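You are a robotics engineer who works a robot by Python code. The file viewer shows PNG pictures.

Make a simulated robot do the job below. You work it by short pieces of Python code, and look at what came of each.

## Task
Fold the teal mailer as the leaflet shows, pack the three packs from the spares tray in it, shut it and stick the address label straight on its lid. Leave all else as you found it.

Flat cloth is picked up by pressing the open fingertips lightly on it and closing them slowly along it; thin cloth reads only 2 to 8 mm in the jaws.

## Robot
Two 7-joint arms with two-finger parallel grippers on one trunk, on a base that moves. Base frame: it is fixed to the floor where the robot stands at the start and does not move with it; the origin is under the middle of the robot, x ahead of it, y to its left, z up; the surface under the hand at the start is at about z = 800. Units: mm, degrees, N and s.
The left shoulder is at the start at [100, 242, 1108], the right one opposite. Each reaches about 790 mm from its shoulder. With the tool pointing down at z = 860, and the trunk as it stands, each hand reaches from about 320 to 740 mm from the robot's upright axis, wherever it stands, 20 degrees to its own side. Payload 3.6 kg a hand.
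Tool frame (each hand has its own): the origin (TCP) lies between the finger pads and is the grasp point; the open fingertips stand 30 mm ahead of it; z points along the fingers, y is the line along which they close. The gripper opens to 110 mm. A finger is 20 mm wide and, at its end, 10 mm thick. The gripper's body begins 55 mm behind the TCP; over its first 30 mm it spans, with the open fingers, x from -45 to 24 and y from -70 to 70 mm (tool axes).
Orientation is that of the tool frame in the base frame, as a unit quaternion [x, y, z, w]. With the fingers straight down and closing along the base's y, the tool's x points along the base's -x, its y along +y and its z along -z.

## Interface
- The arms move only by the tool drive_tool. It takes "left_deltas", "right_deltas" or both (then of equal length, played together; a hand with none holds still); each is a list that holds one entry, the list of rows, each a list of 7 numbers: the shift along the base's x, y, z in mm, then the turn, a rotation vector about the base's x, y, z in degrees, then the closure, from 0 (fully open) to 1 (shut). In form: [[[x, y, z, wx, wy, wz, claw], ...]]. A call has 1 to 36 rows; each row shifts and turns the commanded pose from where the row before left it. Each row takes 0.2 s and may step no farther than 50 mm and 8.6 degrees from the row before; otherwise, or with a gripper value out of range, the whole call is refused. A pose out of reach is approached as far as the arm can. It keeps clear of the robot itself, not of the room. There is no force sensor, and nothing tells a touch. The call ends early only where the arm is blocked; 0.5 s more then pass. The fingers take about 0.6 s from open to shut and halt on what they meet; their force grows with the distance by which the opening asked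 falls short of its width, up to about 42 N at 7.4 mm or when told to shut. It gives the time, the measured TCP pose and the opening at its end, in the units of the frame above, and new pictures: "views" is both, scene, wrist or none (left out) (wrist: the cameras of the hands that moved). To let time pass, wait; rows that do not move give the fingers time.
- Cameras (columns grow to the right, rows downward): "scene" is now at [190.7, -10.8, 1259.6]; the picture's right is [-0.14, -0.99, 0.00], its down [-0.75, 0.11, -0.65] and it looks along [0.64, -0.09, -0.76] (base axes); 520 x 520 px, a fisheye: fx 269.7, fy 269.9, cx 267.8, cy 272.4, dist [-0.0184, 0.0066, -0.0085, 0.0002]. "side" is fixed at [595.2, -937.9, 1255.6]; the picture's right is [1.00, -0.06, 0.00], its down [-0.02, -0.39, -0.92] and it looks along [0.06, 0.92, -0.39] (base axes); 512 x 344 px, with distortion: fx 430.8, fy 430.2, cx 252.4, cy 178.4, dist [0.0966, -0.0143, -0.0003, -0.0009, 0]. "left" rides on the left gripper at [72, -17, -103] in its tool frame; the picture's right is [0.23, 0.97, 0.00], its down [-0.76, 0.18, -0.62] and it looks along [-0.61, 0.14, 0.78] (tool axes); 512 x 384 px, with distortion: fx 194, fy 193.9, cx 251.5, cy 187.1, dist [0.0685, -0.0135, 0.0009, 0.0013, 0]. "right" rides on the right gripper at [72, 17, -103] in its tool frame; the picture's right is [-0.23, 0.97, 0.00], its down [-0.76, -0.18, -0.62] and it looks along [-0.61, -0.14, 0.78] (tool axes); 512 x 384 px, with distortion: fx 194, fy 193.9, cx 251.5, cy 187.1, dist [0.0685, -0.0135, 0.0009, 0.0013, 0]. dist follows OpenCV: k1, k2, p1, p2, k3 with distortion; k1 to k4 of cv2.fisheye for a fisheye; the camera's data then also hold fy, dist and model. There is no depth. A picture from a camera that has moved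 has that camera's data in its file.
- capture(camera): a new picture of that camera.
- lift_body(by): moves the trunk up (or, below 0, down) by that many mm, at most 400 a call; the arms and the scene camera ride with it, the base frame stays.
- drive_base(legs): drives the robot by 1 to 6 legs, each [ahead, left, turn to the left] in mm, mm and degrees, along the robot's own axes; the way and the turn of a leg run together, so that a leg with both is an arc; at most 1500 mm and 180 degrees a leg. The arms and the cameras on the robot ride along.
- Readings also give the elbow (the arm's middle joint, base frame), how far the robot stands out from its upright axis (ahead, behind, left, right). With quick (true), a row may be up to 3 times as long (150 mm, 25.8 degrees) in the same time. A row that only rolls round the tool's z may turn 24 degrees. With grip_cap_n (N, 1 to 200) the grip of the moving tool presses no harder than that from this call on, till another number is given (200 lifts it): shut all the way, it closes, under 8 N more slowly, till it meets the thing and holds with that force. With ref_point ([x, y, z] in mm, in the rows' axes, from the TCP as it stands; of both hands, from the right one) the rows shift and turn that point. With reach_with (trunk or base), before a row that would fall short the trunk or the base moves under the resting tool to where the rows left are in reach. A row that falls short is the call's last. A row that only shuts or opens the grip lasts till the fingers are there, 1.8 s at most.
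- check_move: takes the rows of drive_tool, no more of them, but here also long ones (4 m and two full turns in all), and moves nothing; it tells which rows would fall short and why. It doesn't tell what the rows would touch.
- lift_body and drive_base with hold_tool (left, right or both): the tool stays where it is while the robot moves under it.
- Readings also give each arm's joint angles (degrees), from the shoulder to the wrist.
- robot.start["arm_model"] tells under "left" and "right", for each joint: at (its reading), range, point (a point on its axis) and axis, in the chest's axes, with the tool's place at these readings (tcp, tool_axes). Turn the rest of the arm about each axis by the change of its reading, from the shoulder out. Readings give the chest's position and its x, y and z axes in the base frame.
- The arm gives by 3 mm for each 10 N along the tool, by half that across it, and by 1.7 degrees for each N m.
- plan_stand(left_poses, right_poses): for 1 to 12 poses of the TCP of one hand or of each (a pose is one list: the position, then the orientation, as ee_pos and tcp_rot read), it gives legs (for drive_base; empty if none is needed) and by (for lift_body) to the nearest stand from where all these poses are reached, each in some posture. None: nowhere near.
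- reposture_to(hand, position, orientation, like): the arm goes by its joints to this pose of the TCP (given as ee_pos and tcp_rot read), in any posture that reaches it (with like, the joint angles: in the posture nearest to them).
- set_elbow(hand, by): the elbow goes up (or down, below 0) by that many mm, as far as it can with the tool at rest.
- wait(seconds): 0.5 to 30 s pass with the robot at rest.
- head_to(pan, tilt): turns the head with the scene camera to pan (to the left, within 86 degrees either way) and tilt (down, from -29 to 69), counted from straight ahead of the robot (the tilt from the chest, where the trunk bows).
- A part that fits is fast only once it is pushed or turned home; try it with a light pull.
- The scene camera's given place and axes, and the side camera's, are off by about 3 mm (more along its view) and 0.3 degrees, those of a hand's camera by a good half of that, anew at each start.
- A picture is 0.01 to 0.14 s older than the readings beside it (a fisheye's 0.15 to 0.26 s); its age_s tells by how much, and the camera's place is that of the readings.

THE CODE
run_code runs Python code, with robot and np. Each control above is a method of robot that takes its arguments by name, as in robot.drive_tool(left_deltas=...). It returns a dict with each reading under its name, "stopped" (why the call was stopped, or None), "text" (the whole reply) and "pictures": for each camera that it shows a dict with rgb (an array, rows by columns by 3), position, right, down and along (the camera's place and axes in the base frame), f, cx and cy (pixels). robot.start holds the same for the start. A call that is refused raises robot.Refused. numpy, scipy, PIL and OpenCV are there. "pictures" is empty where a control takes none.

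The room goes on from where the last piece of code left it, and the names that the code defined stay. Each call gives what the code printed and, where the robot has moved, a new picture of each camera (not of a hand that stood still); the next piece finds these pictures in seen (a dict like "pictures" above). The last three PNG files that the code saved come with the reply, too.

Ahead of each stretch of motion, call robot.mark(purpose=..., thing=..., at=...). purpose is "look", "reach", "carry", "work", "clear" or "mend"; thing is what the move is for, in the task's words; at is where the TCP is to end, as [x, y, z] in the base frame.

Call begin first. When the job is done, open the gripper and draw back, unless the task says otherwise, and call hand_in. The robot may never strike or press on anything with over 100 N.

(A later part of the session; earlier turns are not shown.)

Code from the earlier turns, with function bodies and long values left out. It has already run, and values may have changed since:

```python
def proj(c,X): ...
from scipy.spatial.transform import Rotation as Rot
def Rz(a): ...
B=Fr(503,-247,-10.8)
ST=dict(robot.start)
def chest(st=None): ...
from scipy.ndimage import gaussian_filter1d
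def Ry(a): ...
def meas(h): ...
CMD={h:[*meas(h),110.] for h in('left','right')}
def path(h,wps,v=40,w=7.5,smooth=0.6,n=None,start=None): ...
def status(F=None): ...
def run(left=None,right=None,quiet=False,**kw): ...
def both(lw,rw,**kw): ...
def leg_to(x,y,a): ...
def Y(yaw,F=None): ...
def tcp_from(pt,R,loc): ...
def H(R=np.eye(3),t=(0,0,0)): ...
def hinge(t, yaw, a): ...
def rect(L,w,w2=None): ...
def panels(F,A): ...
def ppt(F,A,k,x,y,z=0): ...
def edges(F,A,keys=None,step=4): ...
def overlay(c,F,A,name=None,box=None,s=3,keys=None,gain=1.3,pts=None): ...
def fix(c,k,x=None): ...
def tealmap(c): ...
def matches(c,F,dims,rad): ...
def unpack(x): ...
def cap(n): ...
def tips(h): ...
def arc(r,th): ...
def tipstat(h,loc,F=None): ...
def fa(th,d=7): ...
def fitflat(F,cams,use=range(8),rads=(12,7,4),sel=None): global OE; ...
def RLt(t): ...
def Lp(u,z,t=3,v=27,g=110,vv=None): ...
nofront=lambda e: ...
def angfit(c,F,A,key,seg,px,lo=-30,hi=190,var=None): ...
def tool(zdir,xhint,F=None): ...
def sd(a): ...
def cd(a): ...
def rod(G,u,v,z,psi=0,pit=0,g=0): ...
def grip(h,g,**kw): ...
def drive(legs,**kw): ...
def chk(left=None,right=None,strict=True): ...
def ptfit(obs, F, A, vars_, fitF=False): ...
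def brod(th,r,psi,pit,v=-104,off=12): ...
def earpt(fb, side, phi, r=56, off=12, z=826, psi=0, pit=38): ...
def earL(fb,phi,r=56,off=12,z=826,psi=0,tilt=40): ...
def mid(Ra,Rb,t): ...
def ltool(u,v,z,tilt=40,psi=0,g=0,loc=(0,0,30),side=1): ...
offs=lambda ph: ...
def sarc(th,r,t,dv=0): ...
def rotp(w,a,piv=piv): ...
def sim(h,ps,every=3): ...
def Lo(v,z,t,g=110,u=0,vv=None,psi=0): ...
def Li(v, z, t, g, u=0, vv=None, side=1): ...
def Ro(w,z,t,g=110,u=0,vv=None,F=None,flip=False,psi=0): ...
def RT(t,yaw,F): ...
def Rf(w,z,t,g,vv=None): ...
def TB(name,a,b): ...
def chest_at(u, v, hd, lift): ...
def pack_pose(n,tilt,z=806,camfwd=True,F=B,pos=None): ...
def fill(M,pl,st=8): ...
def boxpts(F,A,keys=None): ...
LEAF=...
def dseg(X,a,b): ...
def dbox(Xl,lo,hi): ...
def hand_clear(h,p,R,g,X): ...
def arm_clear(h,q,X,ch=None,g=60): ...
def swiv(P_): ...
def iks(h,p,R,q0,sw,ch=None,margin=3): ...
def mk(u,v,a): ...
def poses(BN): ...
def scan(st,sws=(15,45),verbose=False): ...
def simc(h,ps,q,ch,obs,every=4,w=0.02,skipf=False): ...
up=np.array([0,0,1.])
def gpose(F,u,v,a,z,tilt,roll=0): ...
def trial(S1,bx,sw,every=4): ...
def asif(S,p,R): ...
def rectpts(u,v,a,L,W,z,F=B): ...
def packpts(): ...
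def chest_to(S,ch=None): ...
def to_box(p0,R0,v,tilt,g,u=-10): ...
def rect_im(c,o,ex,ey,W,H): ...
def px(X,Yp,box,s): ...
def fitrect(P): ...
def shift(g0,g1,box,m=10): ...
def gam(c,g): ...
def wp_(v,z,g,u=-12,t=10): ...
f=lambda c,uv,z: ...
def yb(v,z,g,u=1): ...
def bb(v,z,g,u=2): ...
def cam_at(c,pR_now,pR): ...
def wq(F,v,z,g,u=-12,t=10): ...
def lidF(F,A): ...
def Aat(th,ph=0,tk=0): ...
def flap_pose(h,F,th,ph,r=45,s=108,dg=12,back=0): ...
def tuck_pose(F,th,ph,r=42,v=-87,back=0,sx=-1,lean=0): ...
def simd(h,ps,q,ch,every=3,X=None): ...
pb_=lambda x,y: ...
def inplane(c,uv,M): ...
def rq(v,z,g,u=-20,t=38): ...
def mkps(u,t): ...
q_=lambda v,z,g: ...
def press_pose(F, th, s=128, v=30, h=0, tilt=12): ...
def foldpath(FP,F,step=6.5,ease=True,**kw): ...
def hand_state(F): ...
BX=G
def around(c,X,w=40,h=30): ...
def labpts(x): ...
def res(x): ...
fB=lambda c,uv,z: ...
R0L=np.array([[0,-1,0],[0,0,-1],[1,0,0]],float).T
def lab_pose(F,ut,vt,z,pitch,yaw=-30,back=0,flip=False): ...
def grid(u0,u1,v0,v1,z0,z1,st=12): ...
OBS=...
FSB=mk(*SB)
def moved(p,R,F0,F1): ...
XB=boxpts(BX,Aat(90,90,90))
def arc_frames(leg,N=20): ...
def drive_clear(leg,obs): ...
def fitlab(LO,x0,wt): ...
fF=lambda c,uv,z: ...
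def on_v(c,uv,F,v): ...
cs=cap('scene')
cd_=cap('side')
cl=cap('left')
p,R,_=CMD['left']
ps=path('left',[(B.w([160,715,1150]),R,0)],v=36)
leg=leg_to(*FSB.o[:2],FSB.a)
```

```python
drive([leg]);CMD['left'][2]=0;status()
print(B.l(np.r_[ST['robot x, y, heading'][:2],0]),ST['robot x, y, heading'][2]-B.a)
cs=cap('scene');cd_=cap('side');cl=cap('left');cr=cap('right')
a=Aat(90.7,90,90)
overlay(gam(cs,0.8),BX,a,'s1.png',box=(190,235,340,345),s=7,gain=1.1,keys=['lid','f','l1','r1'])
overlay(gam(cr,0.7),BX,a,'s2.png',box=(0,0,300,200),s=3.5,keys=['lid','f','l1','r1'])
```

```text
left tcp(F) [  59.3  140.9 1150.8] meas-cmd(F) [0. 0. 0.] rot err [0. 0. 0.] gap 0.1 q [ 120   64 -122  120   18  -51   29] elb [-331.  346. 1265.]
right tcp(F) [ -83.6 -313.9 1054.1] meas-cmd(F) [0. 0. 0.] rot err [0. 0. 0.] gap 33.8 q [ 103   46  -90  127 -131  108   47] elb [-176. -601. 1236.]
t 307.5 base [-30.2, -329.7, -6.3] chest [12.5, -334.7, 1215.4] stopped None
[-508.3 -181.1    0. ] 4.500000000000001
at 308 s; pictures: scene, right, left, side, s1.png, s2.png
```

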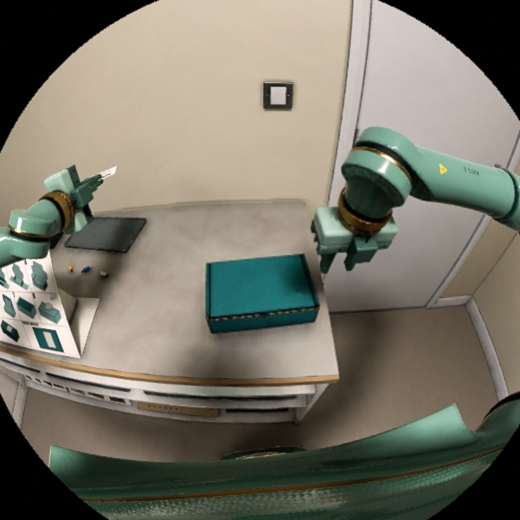

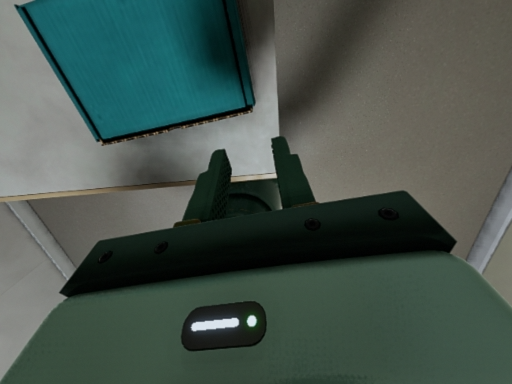

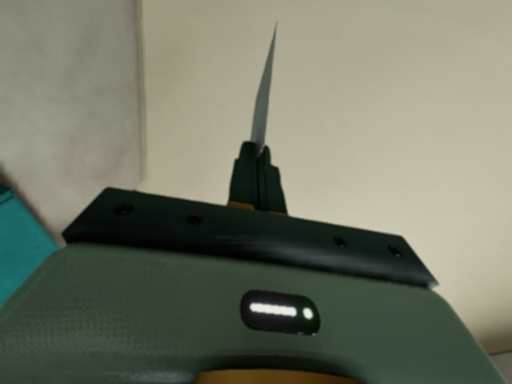

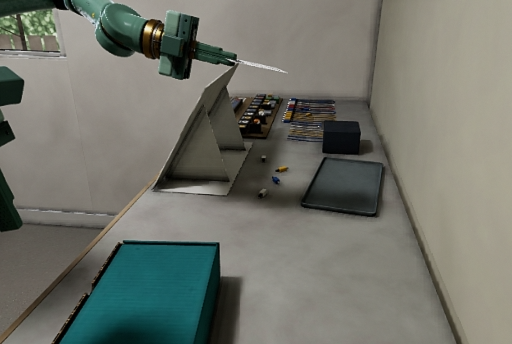

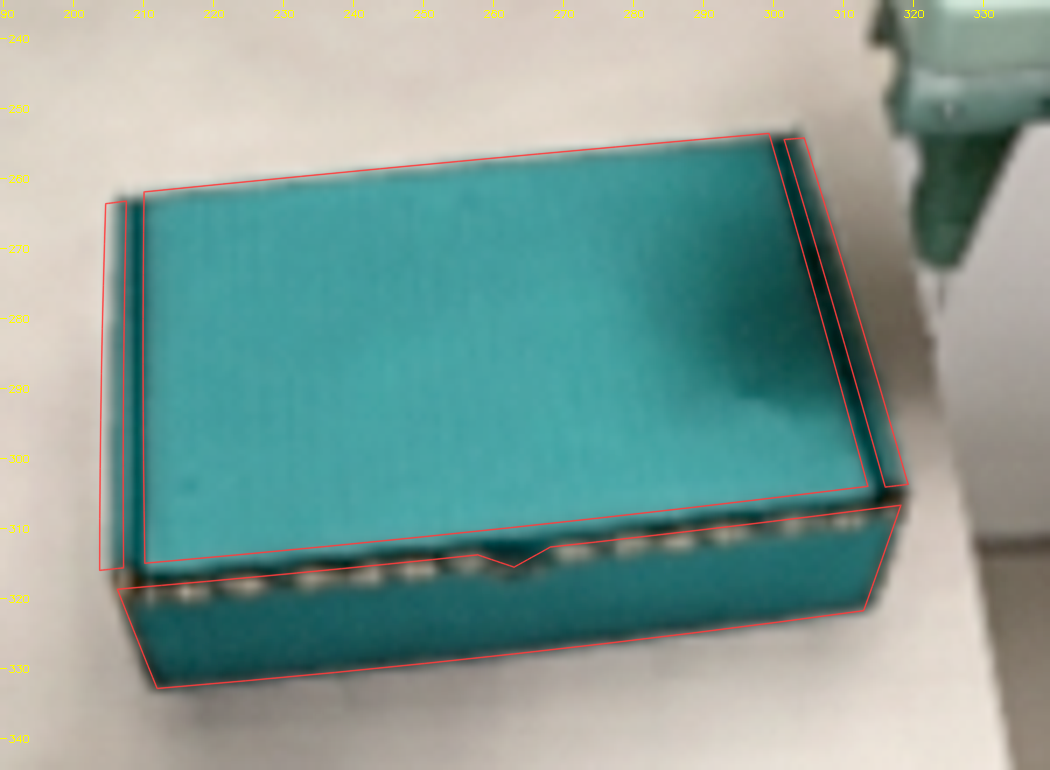

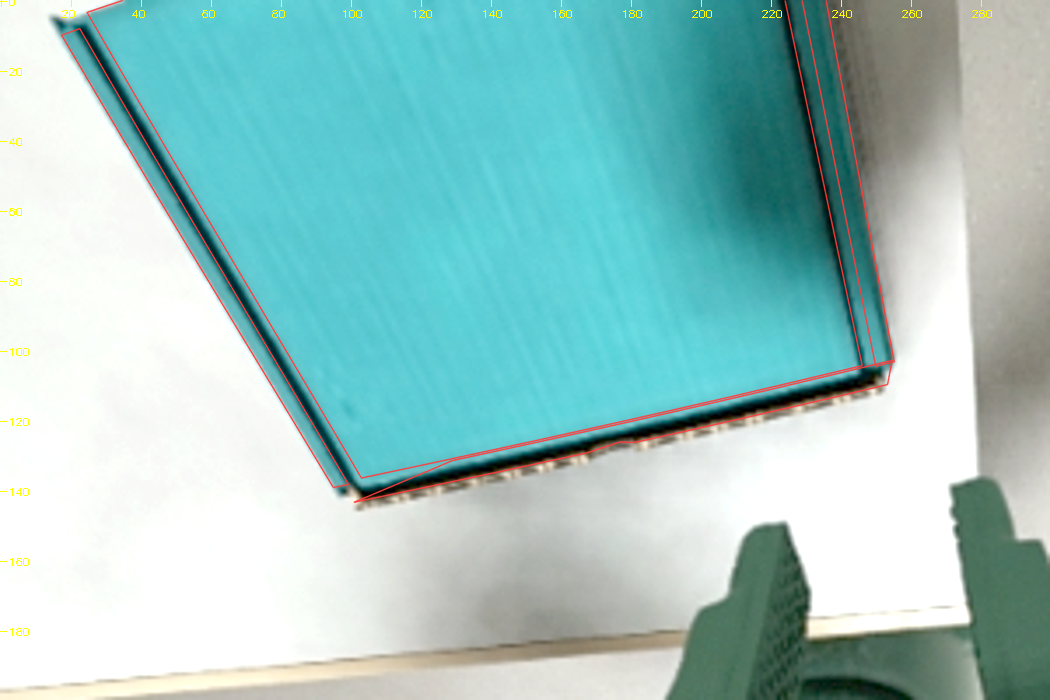

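```python
LL,LW_=113.4,77.1
HL=[-38.2,0.3,0.0]   # fingertip centre in label coordinates, yaw of the label in the jaws
Rrel=Rz(-30)@R0L@Rz(180)          # tool axes in the label's axes
def lab_from_hand(p,R,HL=None):
    HL=HL or globals()['HL'];Rl_=R@(Rz(-HL[2])@Rrel).T;c=p+30*R[:,2]-Rl_@np.array([HL[0],HL[1],0]);return c,Rl_
def lab_corners(p,R,HL=None):
    c,Rl_=lab_from_hand(p,R,HL);return np.array([c+Rl_@np.array([a_*LL/2,b_*LW_/2,0]) for a_,b_ in((1,1),(1,-1),(-1,-1),(-1,1))])
def hand_for(F,ufar,v,zfar,pitch,yaw=0):
    Rl_=F.R@Rz(yaw)@Ry(pitch);c=F.w([ufar,v,zfar])-Rl_[:,0]*LL/2
    R=Rl_@Rz(-HL[2])@Rrel;return c+Rl_@np.array([HL[0],HL[1],0])-30*R[:,2],R
C=lab_corners(*meas('left'))
overlay(gam(cl,0.8),BX,None,'s1.png',box=(210,0,320,180),s=5.5,gain=1.0,pts=np.r_[C,tips('left')])
overlay(cd_,BX,None,'s2.png',box=(190,30,310,100),s=8,gain=1.0,pts=C)
VT=-20;UF=1+LL/2
pH,RH=hand_for(BX,UF,VT,877.5+22,12)
prh,Rrh=gpose(BX,10,-45,0,975,12)
pl,Rl,_=CMD['left']
LWp=[(pH+up*70+BX.R[:,1]*40,RH,0,38),(pH,RH,0,22)]
psL,psR=both(LWp,[(prh,Rrh,34)],v=36)
ch=chest();XB=boxpts(BX,Aat(90.7,90,90))
q3=simc('left',psL,np.array(ST['left_joint angles']),ch,{'box':XB,'leaf':LEAF},every=3)
q4=simc('right',psR,np.array(ST['right_joint angles']),ch,{'box':XB},every=6)
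def handpts(h,p,R,g):
    sy=17 if h=='right' else -17;o=[]
    for lo,hi in(((-10,g/2,-62),(10,g/2+15,30)),((-10,-g/2-15,-62),(10,-g/2,30)),((-22,-57,-72),(22,57,-55)),((-45,-57,-112),(26,57,-72)),((62,sy-22,-138),(112,sy+22,-90)),((-47,-47,-230),(47,47,-112))):
        o.append(np.stack(np.meshgrid(*[np.linspace(a_,b_,6) for a_,b_ in zip(lo,hi)]),-1).reshape(-1,3))
    return np.concatenate(o)@R.T+p
print([round(min(hand_clear('right',*psR[i],handpts('left',*psL[i])).values())) for i in range(len(psL))])
chk(psL,psR)
```

```text
0 [  55.  129. 1145.] [ 119   63 -122  121   17  -52   31] e0 d346 sw15 elb [-328.  342. 1260.]  box:body 275 leaf:cam 66
3 [  24.   42. 1098.] [ 108   54 -120  128   10  -64   41] e0 d317 sw15 elb [-285.  319. 1238.]  box:body 199 leaf:cam 121
6 [  -9.  -50. 1050.] [  97   42 -118  129    6  -77   47] e0 d312 sw13 elb [-232.  272. 1199.]  box:body 131 leaf:fore 183
9 [ -40. -139. 1001.] [  87   27 -117  124    2  -84   49] e0 d335 sw8 elb [-195.  207. 1148.]  box:body 79 leaf:up 166
12 [ -44. -180.  947.] [  79   19 -119  113   -3  -85   51] e0 d380 sw5 elb [-188.  163. 1107.]  box:body 34 leaf:up 162
14 [ -43. -193.  925.] [  76   16 -119  108   -5  -84   53] e0 d400 sw4 elb [-189.  146. 1092.]  box:cam 21 leaf:up 166
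worst {'box': (22, 'cam', 14), 'leaf': (66, 'cam', 0)}
0 [ -81. -312. 1053.] [ 102   46  -91  126 -131  107   47] e0 d323 sw1 elb [-173. -600. 1234.]  box:fing 148
6 [ -35. -275. 1032.] [ 100   37  -92  113 -133  104   45] e0 d379 sw1 elb [-147. -558. 1223.]  box:fing 125
12 [  17. -234. 1009.] [  97   26  -93   96 -133  100   41] e0 d443 sw1 elb [-126. -506. 1210.]  box:fing 101
14 [  24. -229. 1006.] [  96   25  -93   94 -133  100   40] e0 d451 sw1 elb [-124. -499. 1208.]  box:fing 98
worst {'box': (99, 'fing', 14)}
[342, 315, 283, 251, 218, 186, 152, 120, 87, 61, 40, 33, 37, 46, 51]
check: 15 every row is in reach
at 308 s; pictures: scene, side, s1.png, s2.png
```

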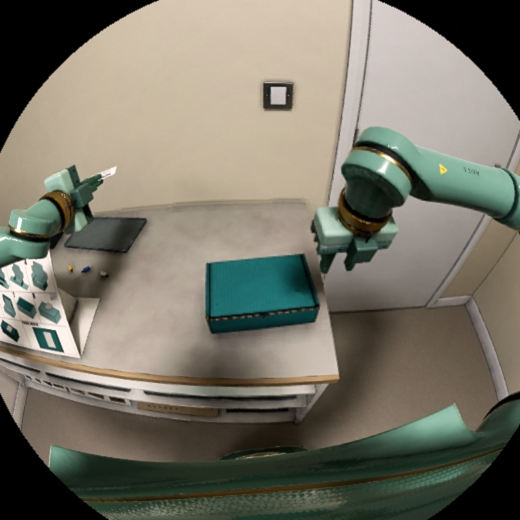

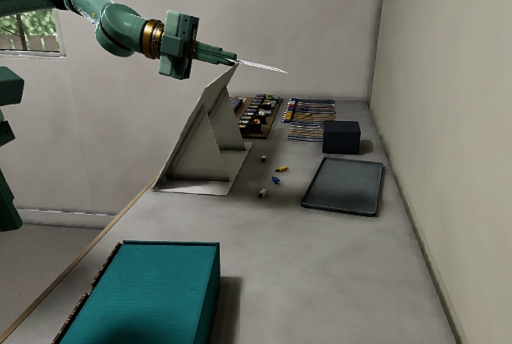

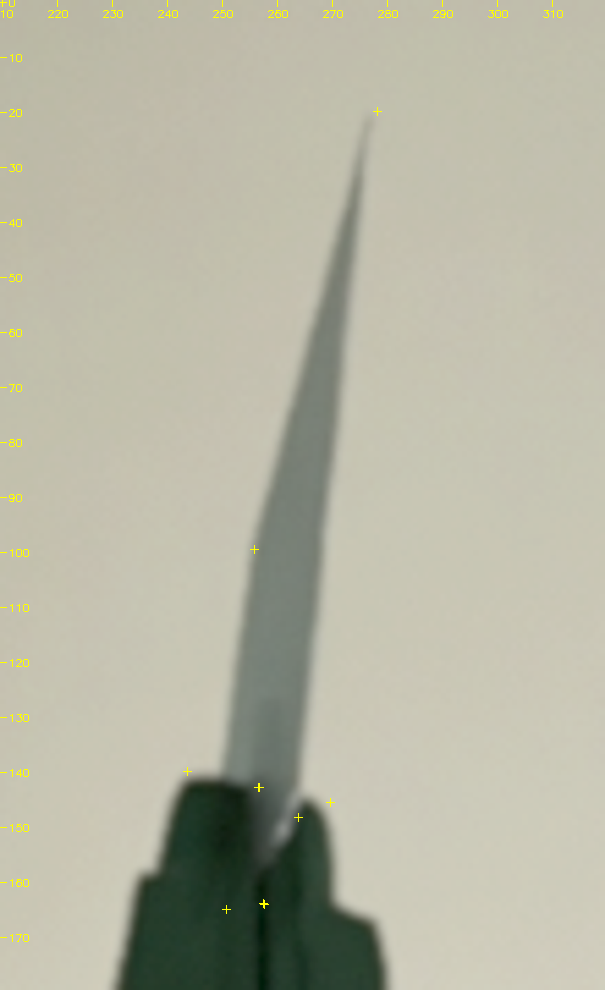

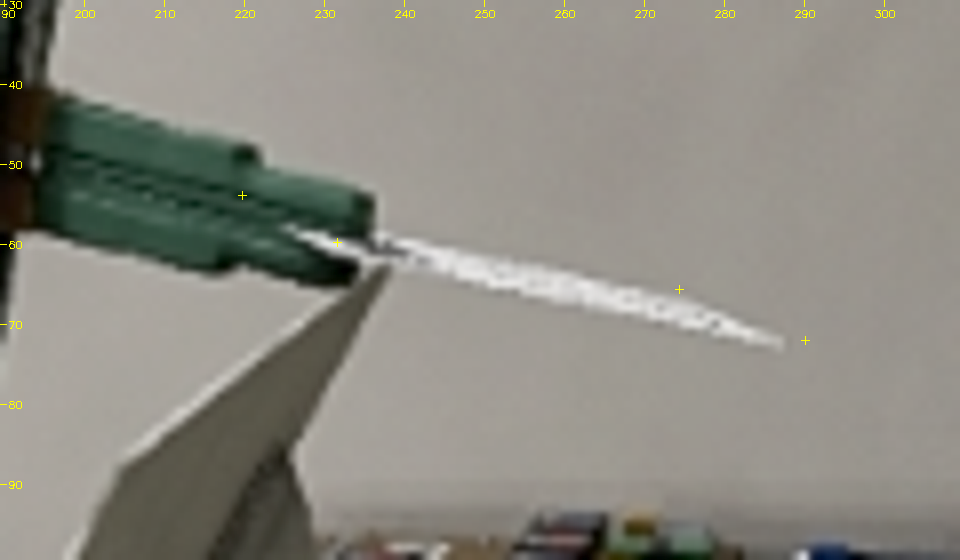

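```python
def labcloud(p,R):
    c,Rl_=lab_from_hand(p,R);g=np.stack(np.meshgrid(np.linspace(-LL/2,LL/2,12),np.linspace(-LW_/2,LW_/2,9),[0]),-1).reshape(-1,3);return g@Rl_.T+c
prh,Rrh=gpose(BX,10,-45,0,982,12)
LWp=[(pH+up*55+BX.R[:,1]*60,RH,0,38),(pH,RH,0,22)]
psL,psR=both(LWp,[(prh,Rrh,34)],v=36)
cl_=[round(min(hand_clear('right',*psR[i],np.r_[handpts('left',*psL[i]),labcloud(*psL[i][:2])]).values())) for i in range(len(psL))];print(cl_)
assert min(cl_)>28
print(simc('left',psL,np.array(ST['left_joint angles']),ch,{'box':XB,'leaf':LEAF},every=0).round())
for x in psL:x[2]=0
chk(psL,psR)
robot.mark(purpose='carry',thing='address label',at=list(map(float,hand_for(BX,UF,VT,878.5,12)[0])))
r=run(psL,psR)
cs=cap('scene');cd_=cap('side');cl=cap('left');cr=cap('right')
C=lab_corners(*meas('left'));a=Aat(90.7,90,90)
overlay(gam(cr,0.8),BX,a,'s1.png',box=(60,0,400,230),s=3,keys=['lid'],pts=C,gain=1.0)
overlay(gam(cd_,0.8),BX,a,'s2.png',box=(30,200,250,344),s=4.5,keys=['lid'],pts=C,gain=1.1)
overlay(gam(cl,0.7),BX,a,'s3.png',box=(130,0,340,220),s=4.5,keys=['lid'],pts=C,gain=1.0)
```

```text
[342, 317, 288, 257, 221, 181, 145, 116, 84, 52, 37, 40, 46, 53, 57]
worst {'box': (22, 'cam', 14), 'leaf': (65, 'cam', 0)}
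[  75.   16. -118.  108.   -6.  -84.   51.]
check: 15 every row is in reach
left tcp(F) [ -44.5 -193.4  923.7] meas-cmd(F) [-1.4 -0.2 -0.9] rot err [-0.1  0.   0.1] gap 0.1 q [  76   16 -119  108   -5  -85   52] elb [-192.  149. 1090.]
right tcp(F) [  22.8 -229.  1014.7] meas-cmd(F) [-1.2 -0.3  1.3] rot err [-0.1  0.3 -0.2] gap 33.8 q [  98   26  -93   95 -132  100   40] elb [-121. -501. 1217.]
t 311.1 base [-30.2, -329.5, -6.3] chest [14.2, -333.0, 1216.0] stopped None
at 311 s; pictures: scene, right, left, side, s1.png, s2.png, s3.png
```

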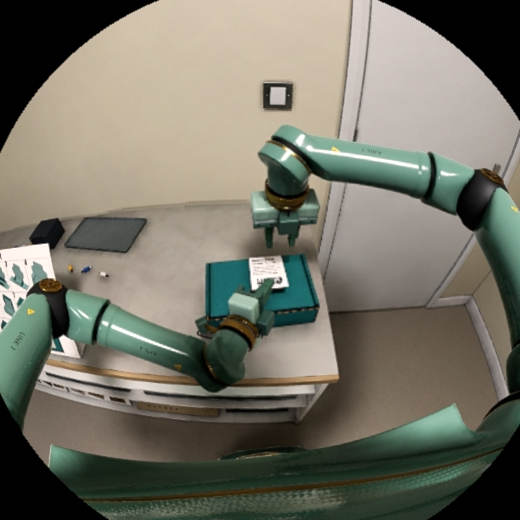

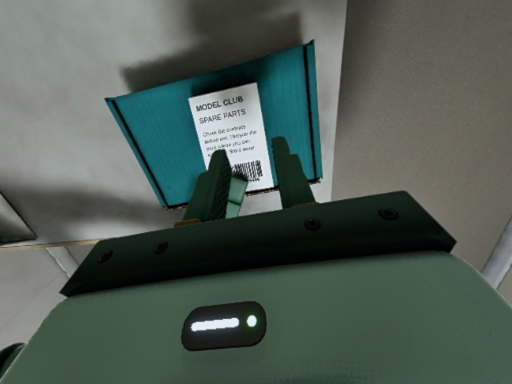

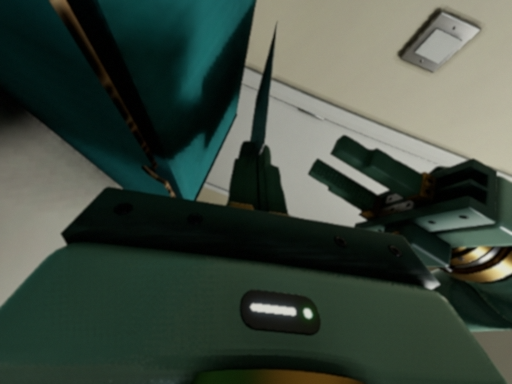

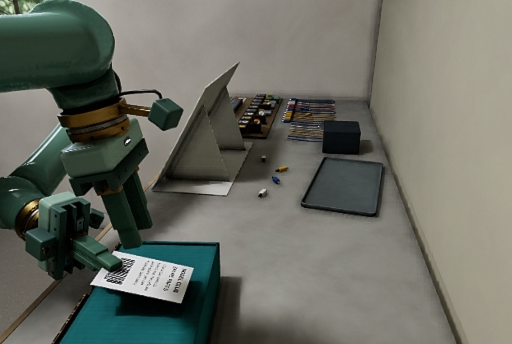

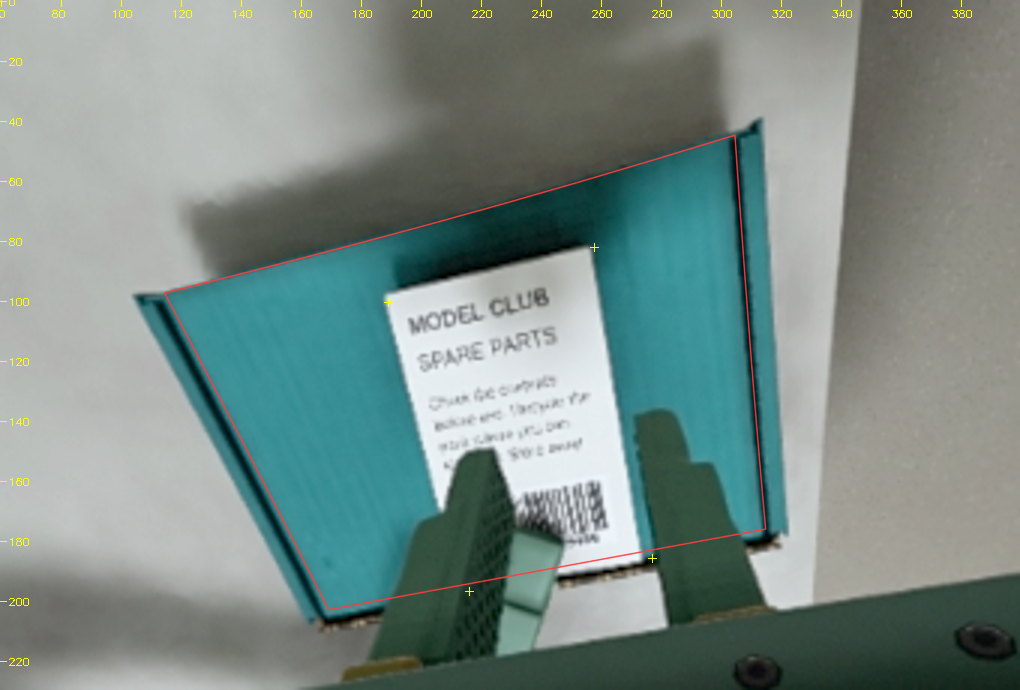

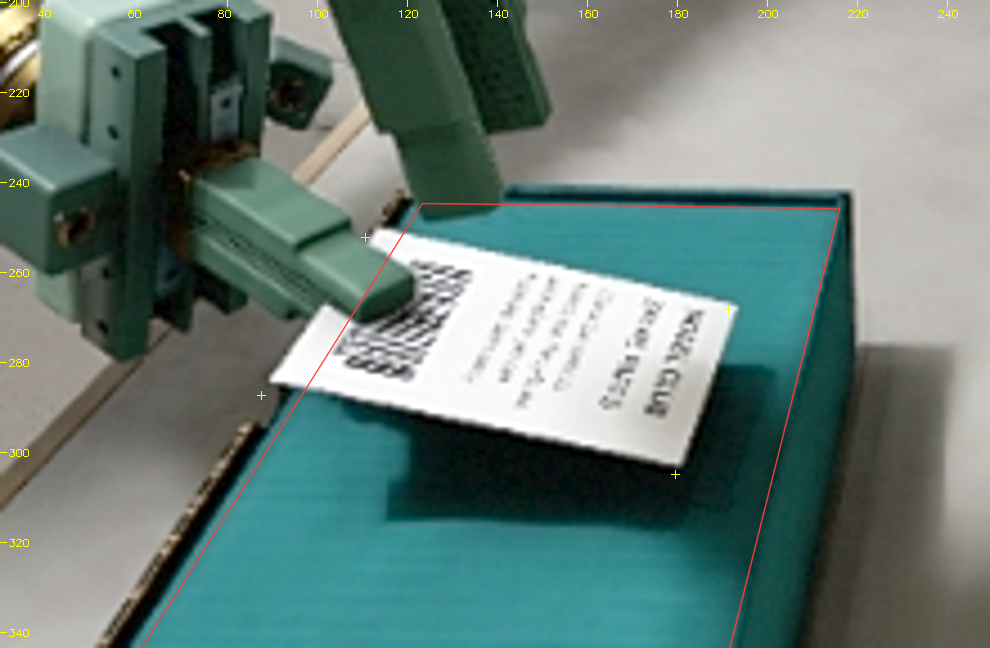

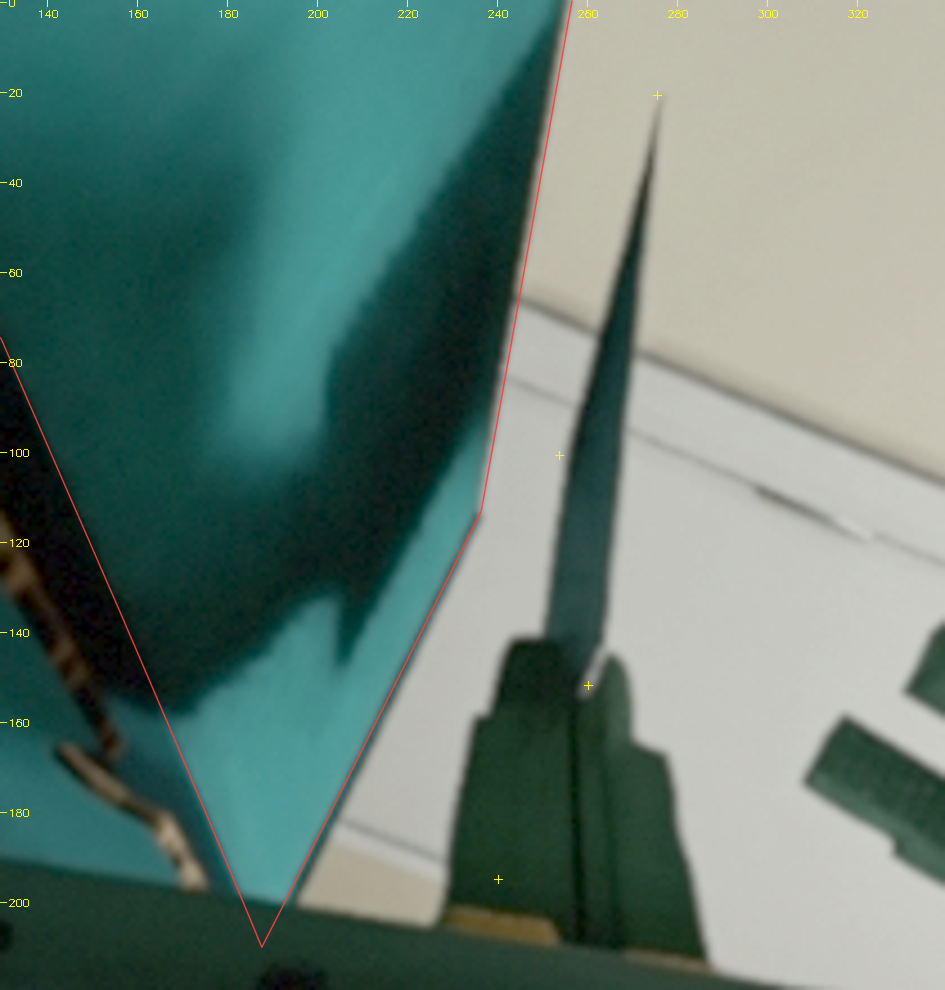

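```python
from scipy.ndimage import map_coordinates,gaussian_filter
def edge_fit(c,o,Rp,P0,P1,kind,half=6,n=24,chan=None):
    """edge near the segment P0-P1 (plane coordinates of frame o,Rp); returns mid offset (to the left of the direction) and angle"""
    im=c['rgb'].astype(float);im=im.mean(2) if chan is None else im[...,chan]
    P0=np.array(P0,float);P1=np.array(P1,float);d=(P1-P0);Ln=np.linalg.norm(d);d/=Ln;nn=np.array([-d[1],d[0]])
    ts=np.linspace(0,Ln,n);os=np.linspace(-half,half,int(half*20)+1)
    G=P0+ts[:,None,None]*d+os[None,:,None]*nn
    Xw=o+G[...,0:1]*Rp[:,0]+G[...,1:2]*Rp[:,1]
    uv=proj(c,Xw.reshape(-1,3));I=map_coordinates(im,[uv[:,1],uv[:,0]],order=3,mode='nearest').reshape(n,-1)
    I=gaussian_filter1d(I,5,axis=1,mode='nearest')
    S={'up':np.gradient(I,axis=1),'down':-np.gradient(I,axis=1),'dark':-I}[kind]
    e=os[S.argmax(1)];k=np.ones(n,bool)
    for _ in range(3):
        pf=np.polyfit(ts[k]-Ln/2,e[k],1);rr=e-np.polyval(pf,ts-Ln/2);k=abs(rr)<max(2*rr[k].std(),0.15)
    return round(pf[1],1),round(np.degrees(np.arctan(pf[0])),2),round(rr[k].std(),2)
def lid_edges(c,F):
    M=panels(F,Aat(90.7,90,90))['lid'][0];o=F.w([0,0,876.6]);Rp=F.R@Ry(-0.7)
    print(' lid back',edge_fit(c,o,Rp,(80,-100),(80,100),'down',chan=0),' left gap',edge_fit(c,o,Rp,(-60,114),(65,114),'dark',chan=1),' right gap',edge_fit(c,o,Rp,(-60,-114),(65,-114),'dark',chan=1))
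cL,RL=lab_from_hand(*meas('left'))
print('label yaw model',np.degrees(np.arctan2(*(BX.R.T@RL[:,0])[[1,0]])),BX.l(C).round(1))
print('right cam');lid_edges(cr,BX)
print(' far',edge_fit(cr,cL,RL,(LL/2,-33),(LL/2,33),'up',chan=0),'right',edge_fit(cr,cL,RL,(-50,-LW_/2),(50,-LW_/2),'up',chan=0),'left',edge_fit(cr,cL,RL,(-5,LW_/2),(50,LW_/2),'down',chan=0),'near',edge_fit(cr,cL,RL,(-LL/2,-33),(-LL/2,-8),'down',half=3,chan=0))
print('side cam')
o=BX.w([0,0,876.6]);print(' lid front',edge_fit(cd_,o,BX.R,(-76,-70),(-76,-10),'down',chan=1),'back',edge_fit(cd_,o,BX.R,(79,-70),(79,100),'up',half=4,chan=1))
print(' far',edge_fit(cd_,cL,RL,(LL/2,-33),(LL/2,33),'up',chan=0),'right',edge_fit(cd_,cL,RL,(-45,-LW_/2),(50,-LW_/2),'up',half=9,chan=0),'left',edge_fit(cd_,cL,RL,(-30,LW_/2),(50,LW_/2),'down',half=9,chan=0))
print('scene cam');lid_edges(cs,BX)
print(' far',edge_fit(cs,cL,RL,(LL/2,-33),(LL/2,33),'up',chan=0),'right',edge_fit(cs,cL,RL,(-50,-LW_/2),(50,-LW_/2),'up',chan=0),'left',edge_fit(cs,cL,RL,(-35,LW_/2),(50,LW_/2),'down',chan=0))
```

```text
label yaw model 0.11025938521872951 [[ 56.2  18.7 898.4]
 [ 56.4 -58.4 898.6]
 [-54.5 -58.6 922.3]
 [-54.7  18.5 922.1]]
right cam
 lid back (np.float64(1.1), np.float64(-0.11), np.float64(0.44))  left gap (np.float64(2.3), np.float64(-0.27), np.float64(0.08))  right gap (np.float64(2.2), np.float64(0.24), np.float64(0.09))
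 far (np.float64(-1.6), np.float64(-1.48), np.float64(0.07)) right (np.float64(2.8), np.float64(-1.48), np.float64(0.08)) left (np.float64(1.7), np.float64(-1.36), np.float64(0.14)) near (np.float64(0.3), np.float64(-1.48), np.float64(0.17))
side cam
 lid front (np.float64(0.1), np.float64(-0.08), np.float64(0.14)) back (np.float64(1.3), np.float64(-1.01), np.float64(0.73))
 far (np.float64(-1.4), np.float64(-1.56), np.float64(0.12)) right (np.float64(5.1), np.float64(-1.49), np.float64(0.22)) left (np.float64(4.2), np.float64(-1.45), np.float64(0.32))
scene cam
 lid back (np.float64(3.5), np.float64(0.24), np.float64(1.44))  left gap (np.float64(0.6), np.float64(0.18), np.float64(0.07))  right gap (np.float64(0.1), np.float64(0.37), np.float64(0.11))
 far (np.float64(-3.5), np.float64(-1.04), np.float64(0.91)) right (np.float64(0.2), np.float64(-1.28), np.float64(0.45)) left (np.float64(0.7), np.float64(-1.39), np.float64(0.34))
at 311 s; pictures: none, as the robot has not moved
```

```python
LL=114.4;HL=[-38.9,-0.7,-1.47]
UF=1.5+LL/2
err=meas('left')[0]-CMD['left'][0]
pT,RT=hand_for(BX,UF,VT,878.0,12)
ps=path('left',[(pT-err*[1,1,0],RT,0)],v=7)
print(hand_clear('left',pT,RT,0,XB))
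r=run(ps)
cs=cap('scene');cd_=cap('side');cl=cap('left');cr=cap('right')
C=lab_corners(*meas('left'));cL,RL=lab_from_hand(*meas('left'))
print('label yaw model',np.degrees(np.arctan2(*(BX.R.T@RL[:,0])[[1,0]])),BX.l(C).round(1))
def lab_edges(c,cL,RL,near=(-33,-8),left=(-5,50),half=6):
    print(' far',*edge_fit(c,cL,RL,(LL/2,-33),(LL/2,33),'up',chan=0,half=half),'| right',*edge_fit(c,cL,RL,(-48,-LW_/2),(50,-LW_/2),'up',chan=0,half=half),'| left',*edge_fit(c,cL,RL,(left[0],LW_/2),(left[1],LW_/2),'down',chan=0,half=half),'| near',*edge_fit(c,cL,RL,(-LL/2,near[0]),(-LL/2,near[1]),'down',half=half,chan=0))
lid_edges(cr,BX);lab_edges(cr,cL,RL);lab_edges(cd_,cL,RL,half=9)
overlay(gam(cr,0.8),BX,None,'s1.png',box=(90,20,340,220),s=4,gain=1.0)
overlay(gam(cd_,0.7),BX,None,'s2.png',box=(60,230,230,344),s=6,gain=1.1)
overlay(gam(cl,0.7),BX,a,'s3.png',box=(190,0,330,200),s=5,keys=['lid'],pts=np.r_[C,tips('left')],gain=1.0)
```

```text
{'fing': np.float64(12.061907142999122), 'body': np.float64(22.14041843032066), 'cam': np.float64(15.61951158434806), 'wr': np.float64(60.64420744550482)}
left tcp(F) [ -44.3 -194.3  903.3] meas-cmd(F) [-2.2  0.4 -0.2] rot err [-0.1  0.1 -0.1] gap 0.1 q [  73   14 -119  104   -7  -85   53] elb [-194.  141. 1070.]
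right tcp(F) [  22.9 -229.2 1014.8] meas-cmd(F) [-1.1 -0.4  1.4] rot err [-0.1  0.1 -0.2] gap 33.8 q [  98   26  -93   95 -132  100   40] elb [-121. -501. 1217.]
t 312.3 base [-30.2, -329.5, -6.3] chest [14.3, -333.0, 1216.0] stopped None
label yaw model -0.15008051316884574 [[ 58.   18.9 877.6]
 [ 57.8 -58.2 877.7]
 [-54.1 -57.9 901.7]
 [-53.9  19.2 901.6]]
 lid back (np.float64(0.9), np.float64(-0.21), np.float64(0.34))  left gap (np.float64(2.4), np.float64(-0.3), np.float64(0.08))  right gap (np.float64(2.3), np.float64(0.27), np.float64(0.07))
 far -1.1 0.05 0.09 | right 2.8 0.13 0.15 | left 2.5 0.14 0.14 | near -0.9 0.79 0.16
 far -0.7 0.02 0.11 | right 5.2 0.19 0.19 | left 4.5 0.41 0.32 | near -0.7 0.48 0.08
at 312 s; pictures: scene, left, side, s1.png, s2.png, s3.png
```

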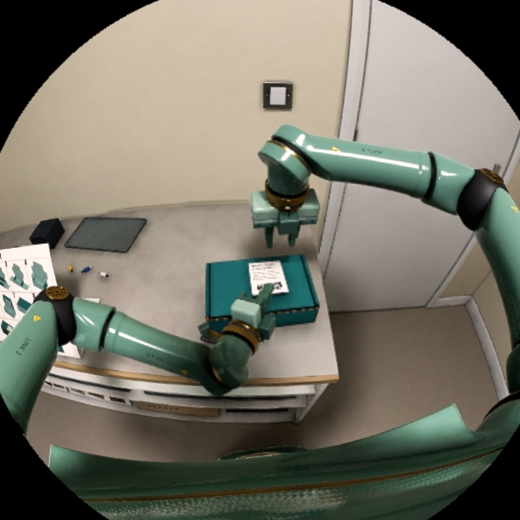

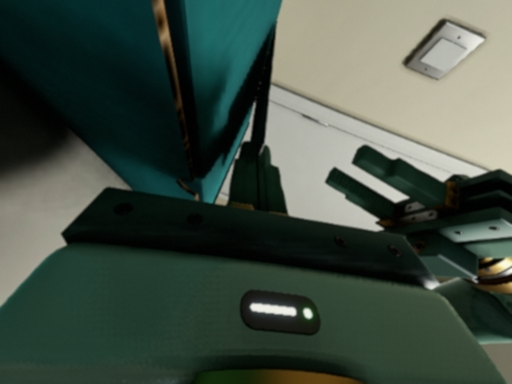

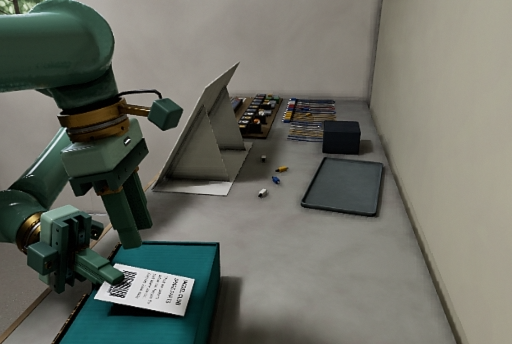

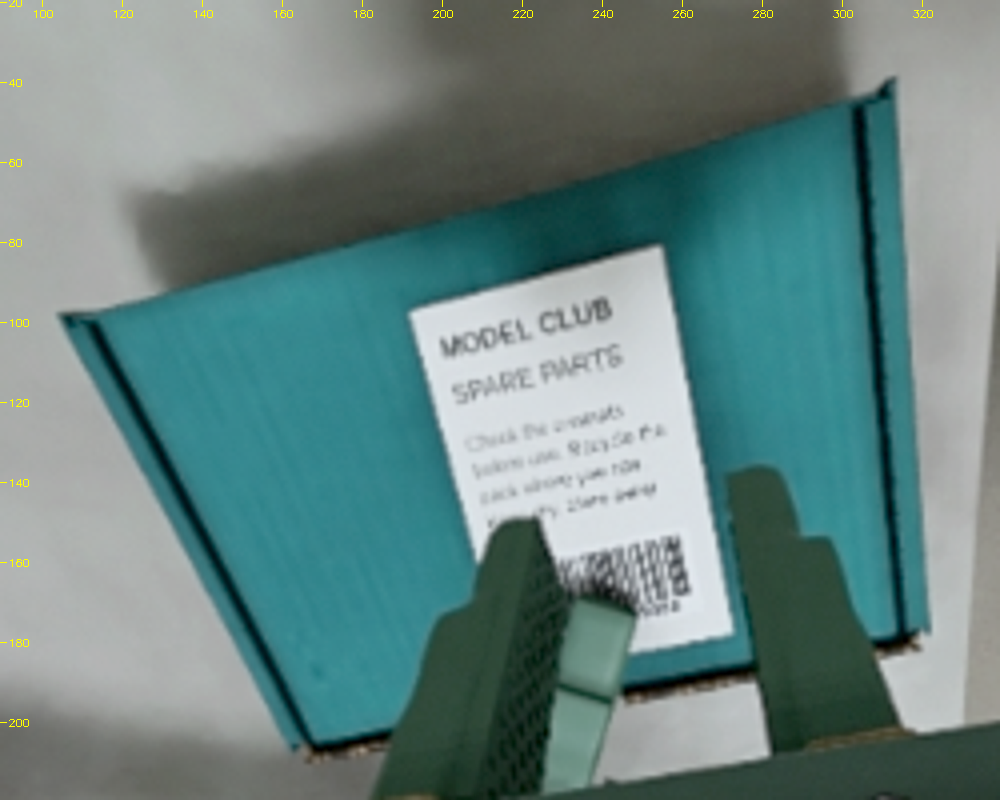

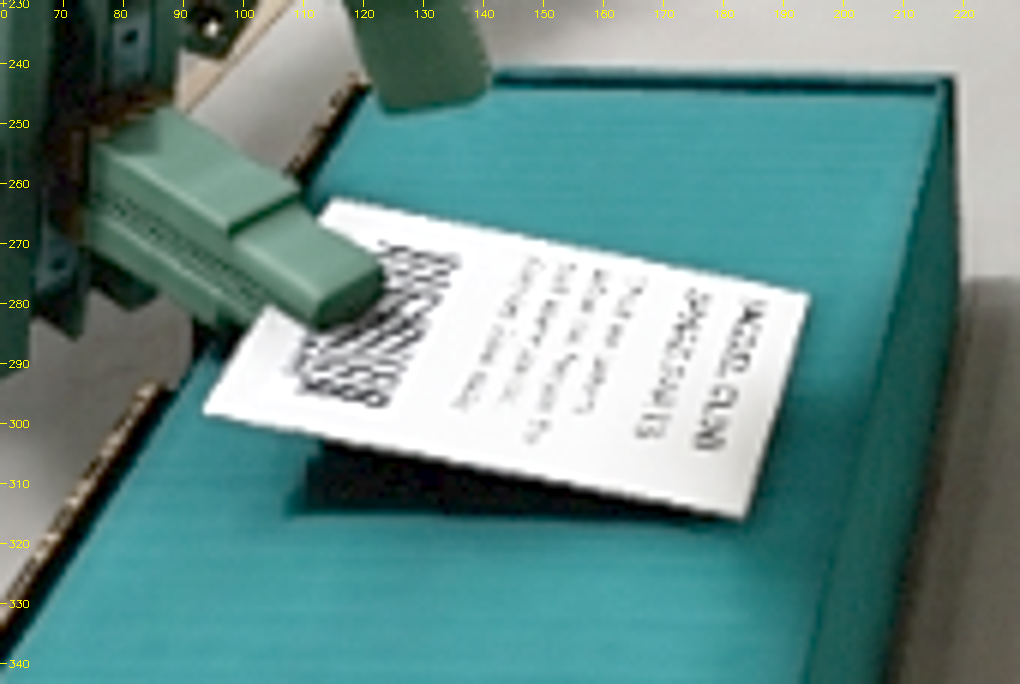

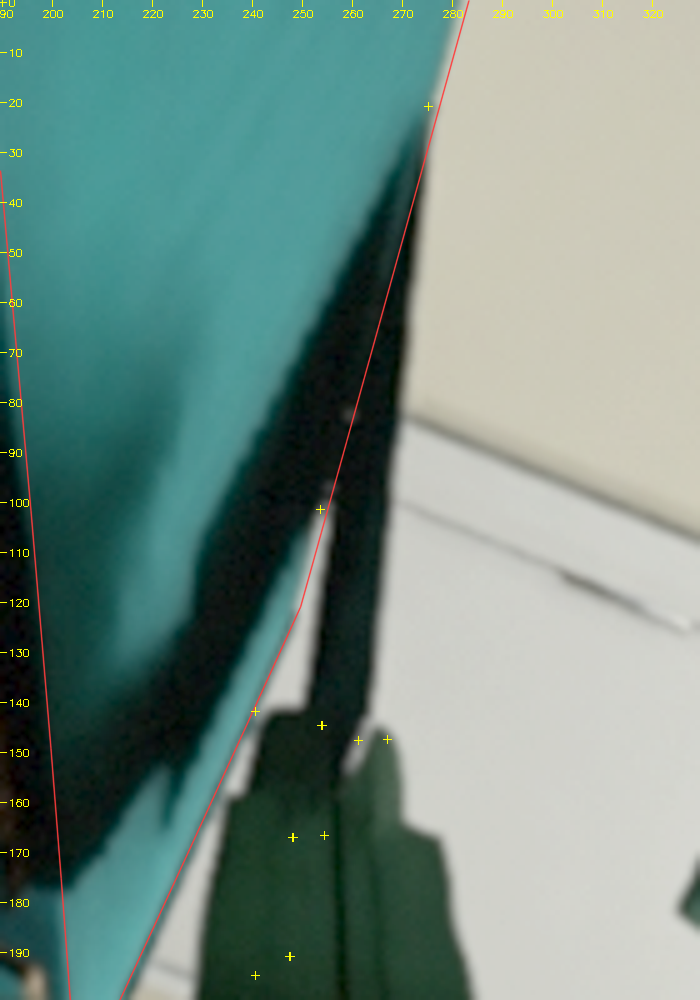

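```python
uu=BX.R[:,0];vv=BX.R[:,1]
p,R,_=CMD['left'];p=p-up*2.0
cL_,RL_=lab_from_hand(p,R);N=cL_-RL_[:,0]*LL/2      # near edge of the label
def rel(al,g,du=0,dz=0):
    Q=Rot.from_rotvec(vv*np.radians(al-12)).as_matrix();Rn=Q@R
    return [N+Q@(p-N)+Rn[:,1]*(g/2)*np.sign(Rn[2,1])+uu*du+up*dz,Rn,g]
ps=[[p+up*1,R,0],[p,R,0],[p,R,0],[p,R,7],[p,R,7]]
ps+=[rel(14,10,0,-2),rel(18,14,0,0),rel(23,16,0,0.7),rel(28,16,0,1.5),rel(32,16,-1,2),rel(33,16,-4,2),rel(33,16,-8,2),rel(33,16,-12,2),rel(33,16,-16,2),rel(33,16,-21,2),rel(33,16,-27,2),rel(33,16,-34,4),rel(33,16,-40,10)]
def low(x):
    t=np.array([[sx*10,sy*(x[2]/2+10),30] for sx in(1,-1) for sy in(1,-1)])@x[1].T+x[0];i=t[:,2].argmin();return BX.l(t[i]).round(1)
RP=handpts('right',*CMD['right'])
for x in ps: print(BX.l(x[0]).round(1),low(x),round(min(hand_clear('left',*x,RP).values())),{k:round(v) for k,v in hand_clear('left',*x,XB).items() if v<20})
simc('left',ps,np.array(ST['left_joint angles']),chest(),{},every=6)
chk(ps)
```

```text
[-59.7  -6.3 902.5] [-31.3 -11.9 886.2] 81 {'fing': 11, 'cam': 14}
[-59.7  -6.3 901.5] [-31.3 -11.9 885.2] 82 {'fing': 10, 'cam': 14}
[-59.7  -6.3 901.5] [-31.3 -11.9 885.2] 82 {'fing': 10, 'cam': 14}
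[-59.7  -6.3 901.5] [-32.  -11.9 881.8] 78 {'fing': 7, 'cam': 14}
[-59.7  -6.3 901.5] [-32.  -11.9 881.8] 78 {'fing': 7, 'cam': 14}
[-58.4  -6.3 904.6] [-31.8 -11.9 882.5] 75 {'fing': 8, 'cam': 15}
[-57.3  -6.3 908.9] [-32.9 -11.9 883.1] 70 {'fing': 8, 'cam': 17}
[-56.1  -6.3 911. ] [-34.5 -11.9 882.3] 69 {'fing': 7}
[-55.2  -6.3 912.1] [-36.1 -11.9 881.6] 67 {'fing': 6}
[-55.4  -6.3 912.8] [-38.5 -11.9 881.1] 66 {'fing': 6}
[-58.2  -6.3 912.9] [-41.9 -11.9 880.8] 68 {'fing': 6}
[-62.2  -6.3 912.9] [-45.9 -11.9 880.8] 71 {'fing': 6}
[-66.2  -6.3 912.9] [-49.9 -11.9 880.8] 74 {'fing': 6}
[-70.2  -6.3 912.9] [-53.9 -11.9 880.8] 77 {'fing': 6}
[-75.2  -6.3 912.9] [-58.9 -11.9 880.8] 80 {'fing': 6}
[-81.2  -6.3 912.9] [-64.9 -11.9 880.8] 84 {'fing': 6}
[-88.2  -6.3 914.9] [-71.9 -11.9 882.8] 87 {'fing': 8}
[-94.2  -6.3 920.9] [-77.9 -11.9 888.8] 86 {'fing': 14}
0 [ -42. -195.  902.] [  72   14 -119  104   -7  -85   53] e0 d416 sw2 elb [-195.  139. 1072.] 
6 [ -40. -195.  909.] [  75   15 -117  107    0  -82   51] e0 d405 sw2 elb [-189.  145. 1086.] 
12 [ -49. -195.  913.] [  80   16 -115  111   17  -75   48] e0 d386 sw3 elb [-180.  152. 1115.] 
17 [ -77. -197.  921.] [  79   17 -114  117   19  -82   49] e0 d364 sw1 elb [-183.  154. 1107.] 
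worst {}
check: 18 every row is in reach
at 312 s; pictures: scene, side
```

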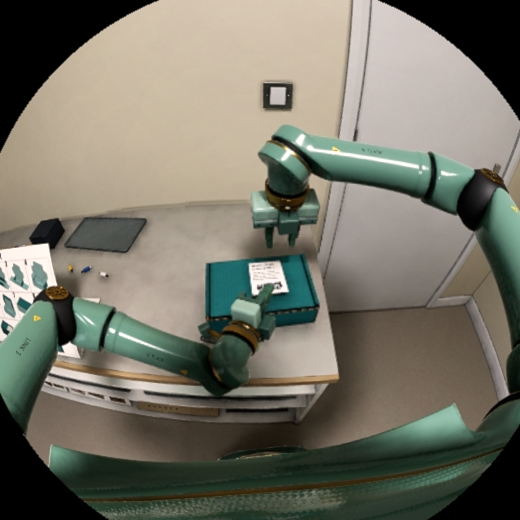

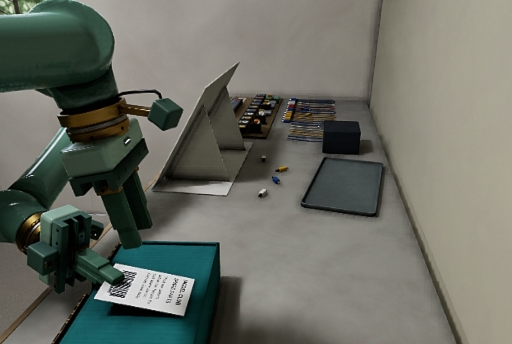

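```python
robot.mark(purpose='clear',thing='address label',at=list(map(float,ps[-1][0])))
r=run(ps[:13])
cs=cap('scene');cd_=cap('side');cl=cap('left');cr=cap('right')
def lab_plane(pitch):
    Rl_=BX.R@Ry(pitch);return BX.w([UF,VT,875.5])-Rl_[:,0]*LL/2,Rl_
cL,RL=lab_plane(9)
lid_edges(cr,BX);lab_edges(cr,cL,RL);lab_edges(cd_,cL,RL,half=9)
overlay(gam(cr,0.8),BX,None,'s1.png',box=(90,20,340,220),s=4,gain=1.0)
overlay(gam(cd_,0.7),BX,None,'s2.png',box=(60,230,230,344),s=6,gain=1.1)
overlay(gam(cl,0.6),BX,None,'s3.png',box=(190,0,360,220),s=4.5,gain=1.0)
```

```text
left tcp(F) [ -50.  -195.   911.7] meas-cmd(F) [-1.4  0.2 -1.2] rot err [-0.1  0.3 -0.2] gap 15.7 q [  81   17 -115  112   17  -75   48] elb [-181.  152. 1114.]
right tcp(F) [  22.9 -229.2 1014.8] meas-cmd(F) [-1.1 -0.4  1.4] rot err [-0.1  0.1 -0.2] gap 33.8 q [  98   26  -93   95 -132  100   40] elb [-121. -501. 1217.]
t 315.5 base [-30.2, -329.5, -6.3] chest [14.2, -332.9, 1214.5] stopped None
 lid back (np.float64(0.9), np.float64(-0.25), np.float64(0.31))  left gap (np.float64(2.4), np.float64(-0.28), np.float64(0.09))  right gap (np.float64(2.3), np.float64(0.28), np.float64(0.09))
 far -1.8 0.43 0.07 | right 1.9 0.53 0.16 | left 1.7 0.34 0.13 | near -1.8 1.06 0.15
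 far -1.5 0.39 0.15 | right 4.3 0.88 0.21 | left 3.7 0.6 0.32 | near -1.9 0.57 0.08
at 316 s; pictures: scene, left, side, s1.png, s2.png, s3.png
```

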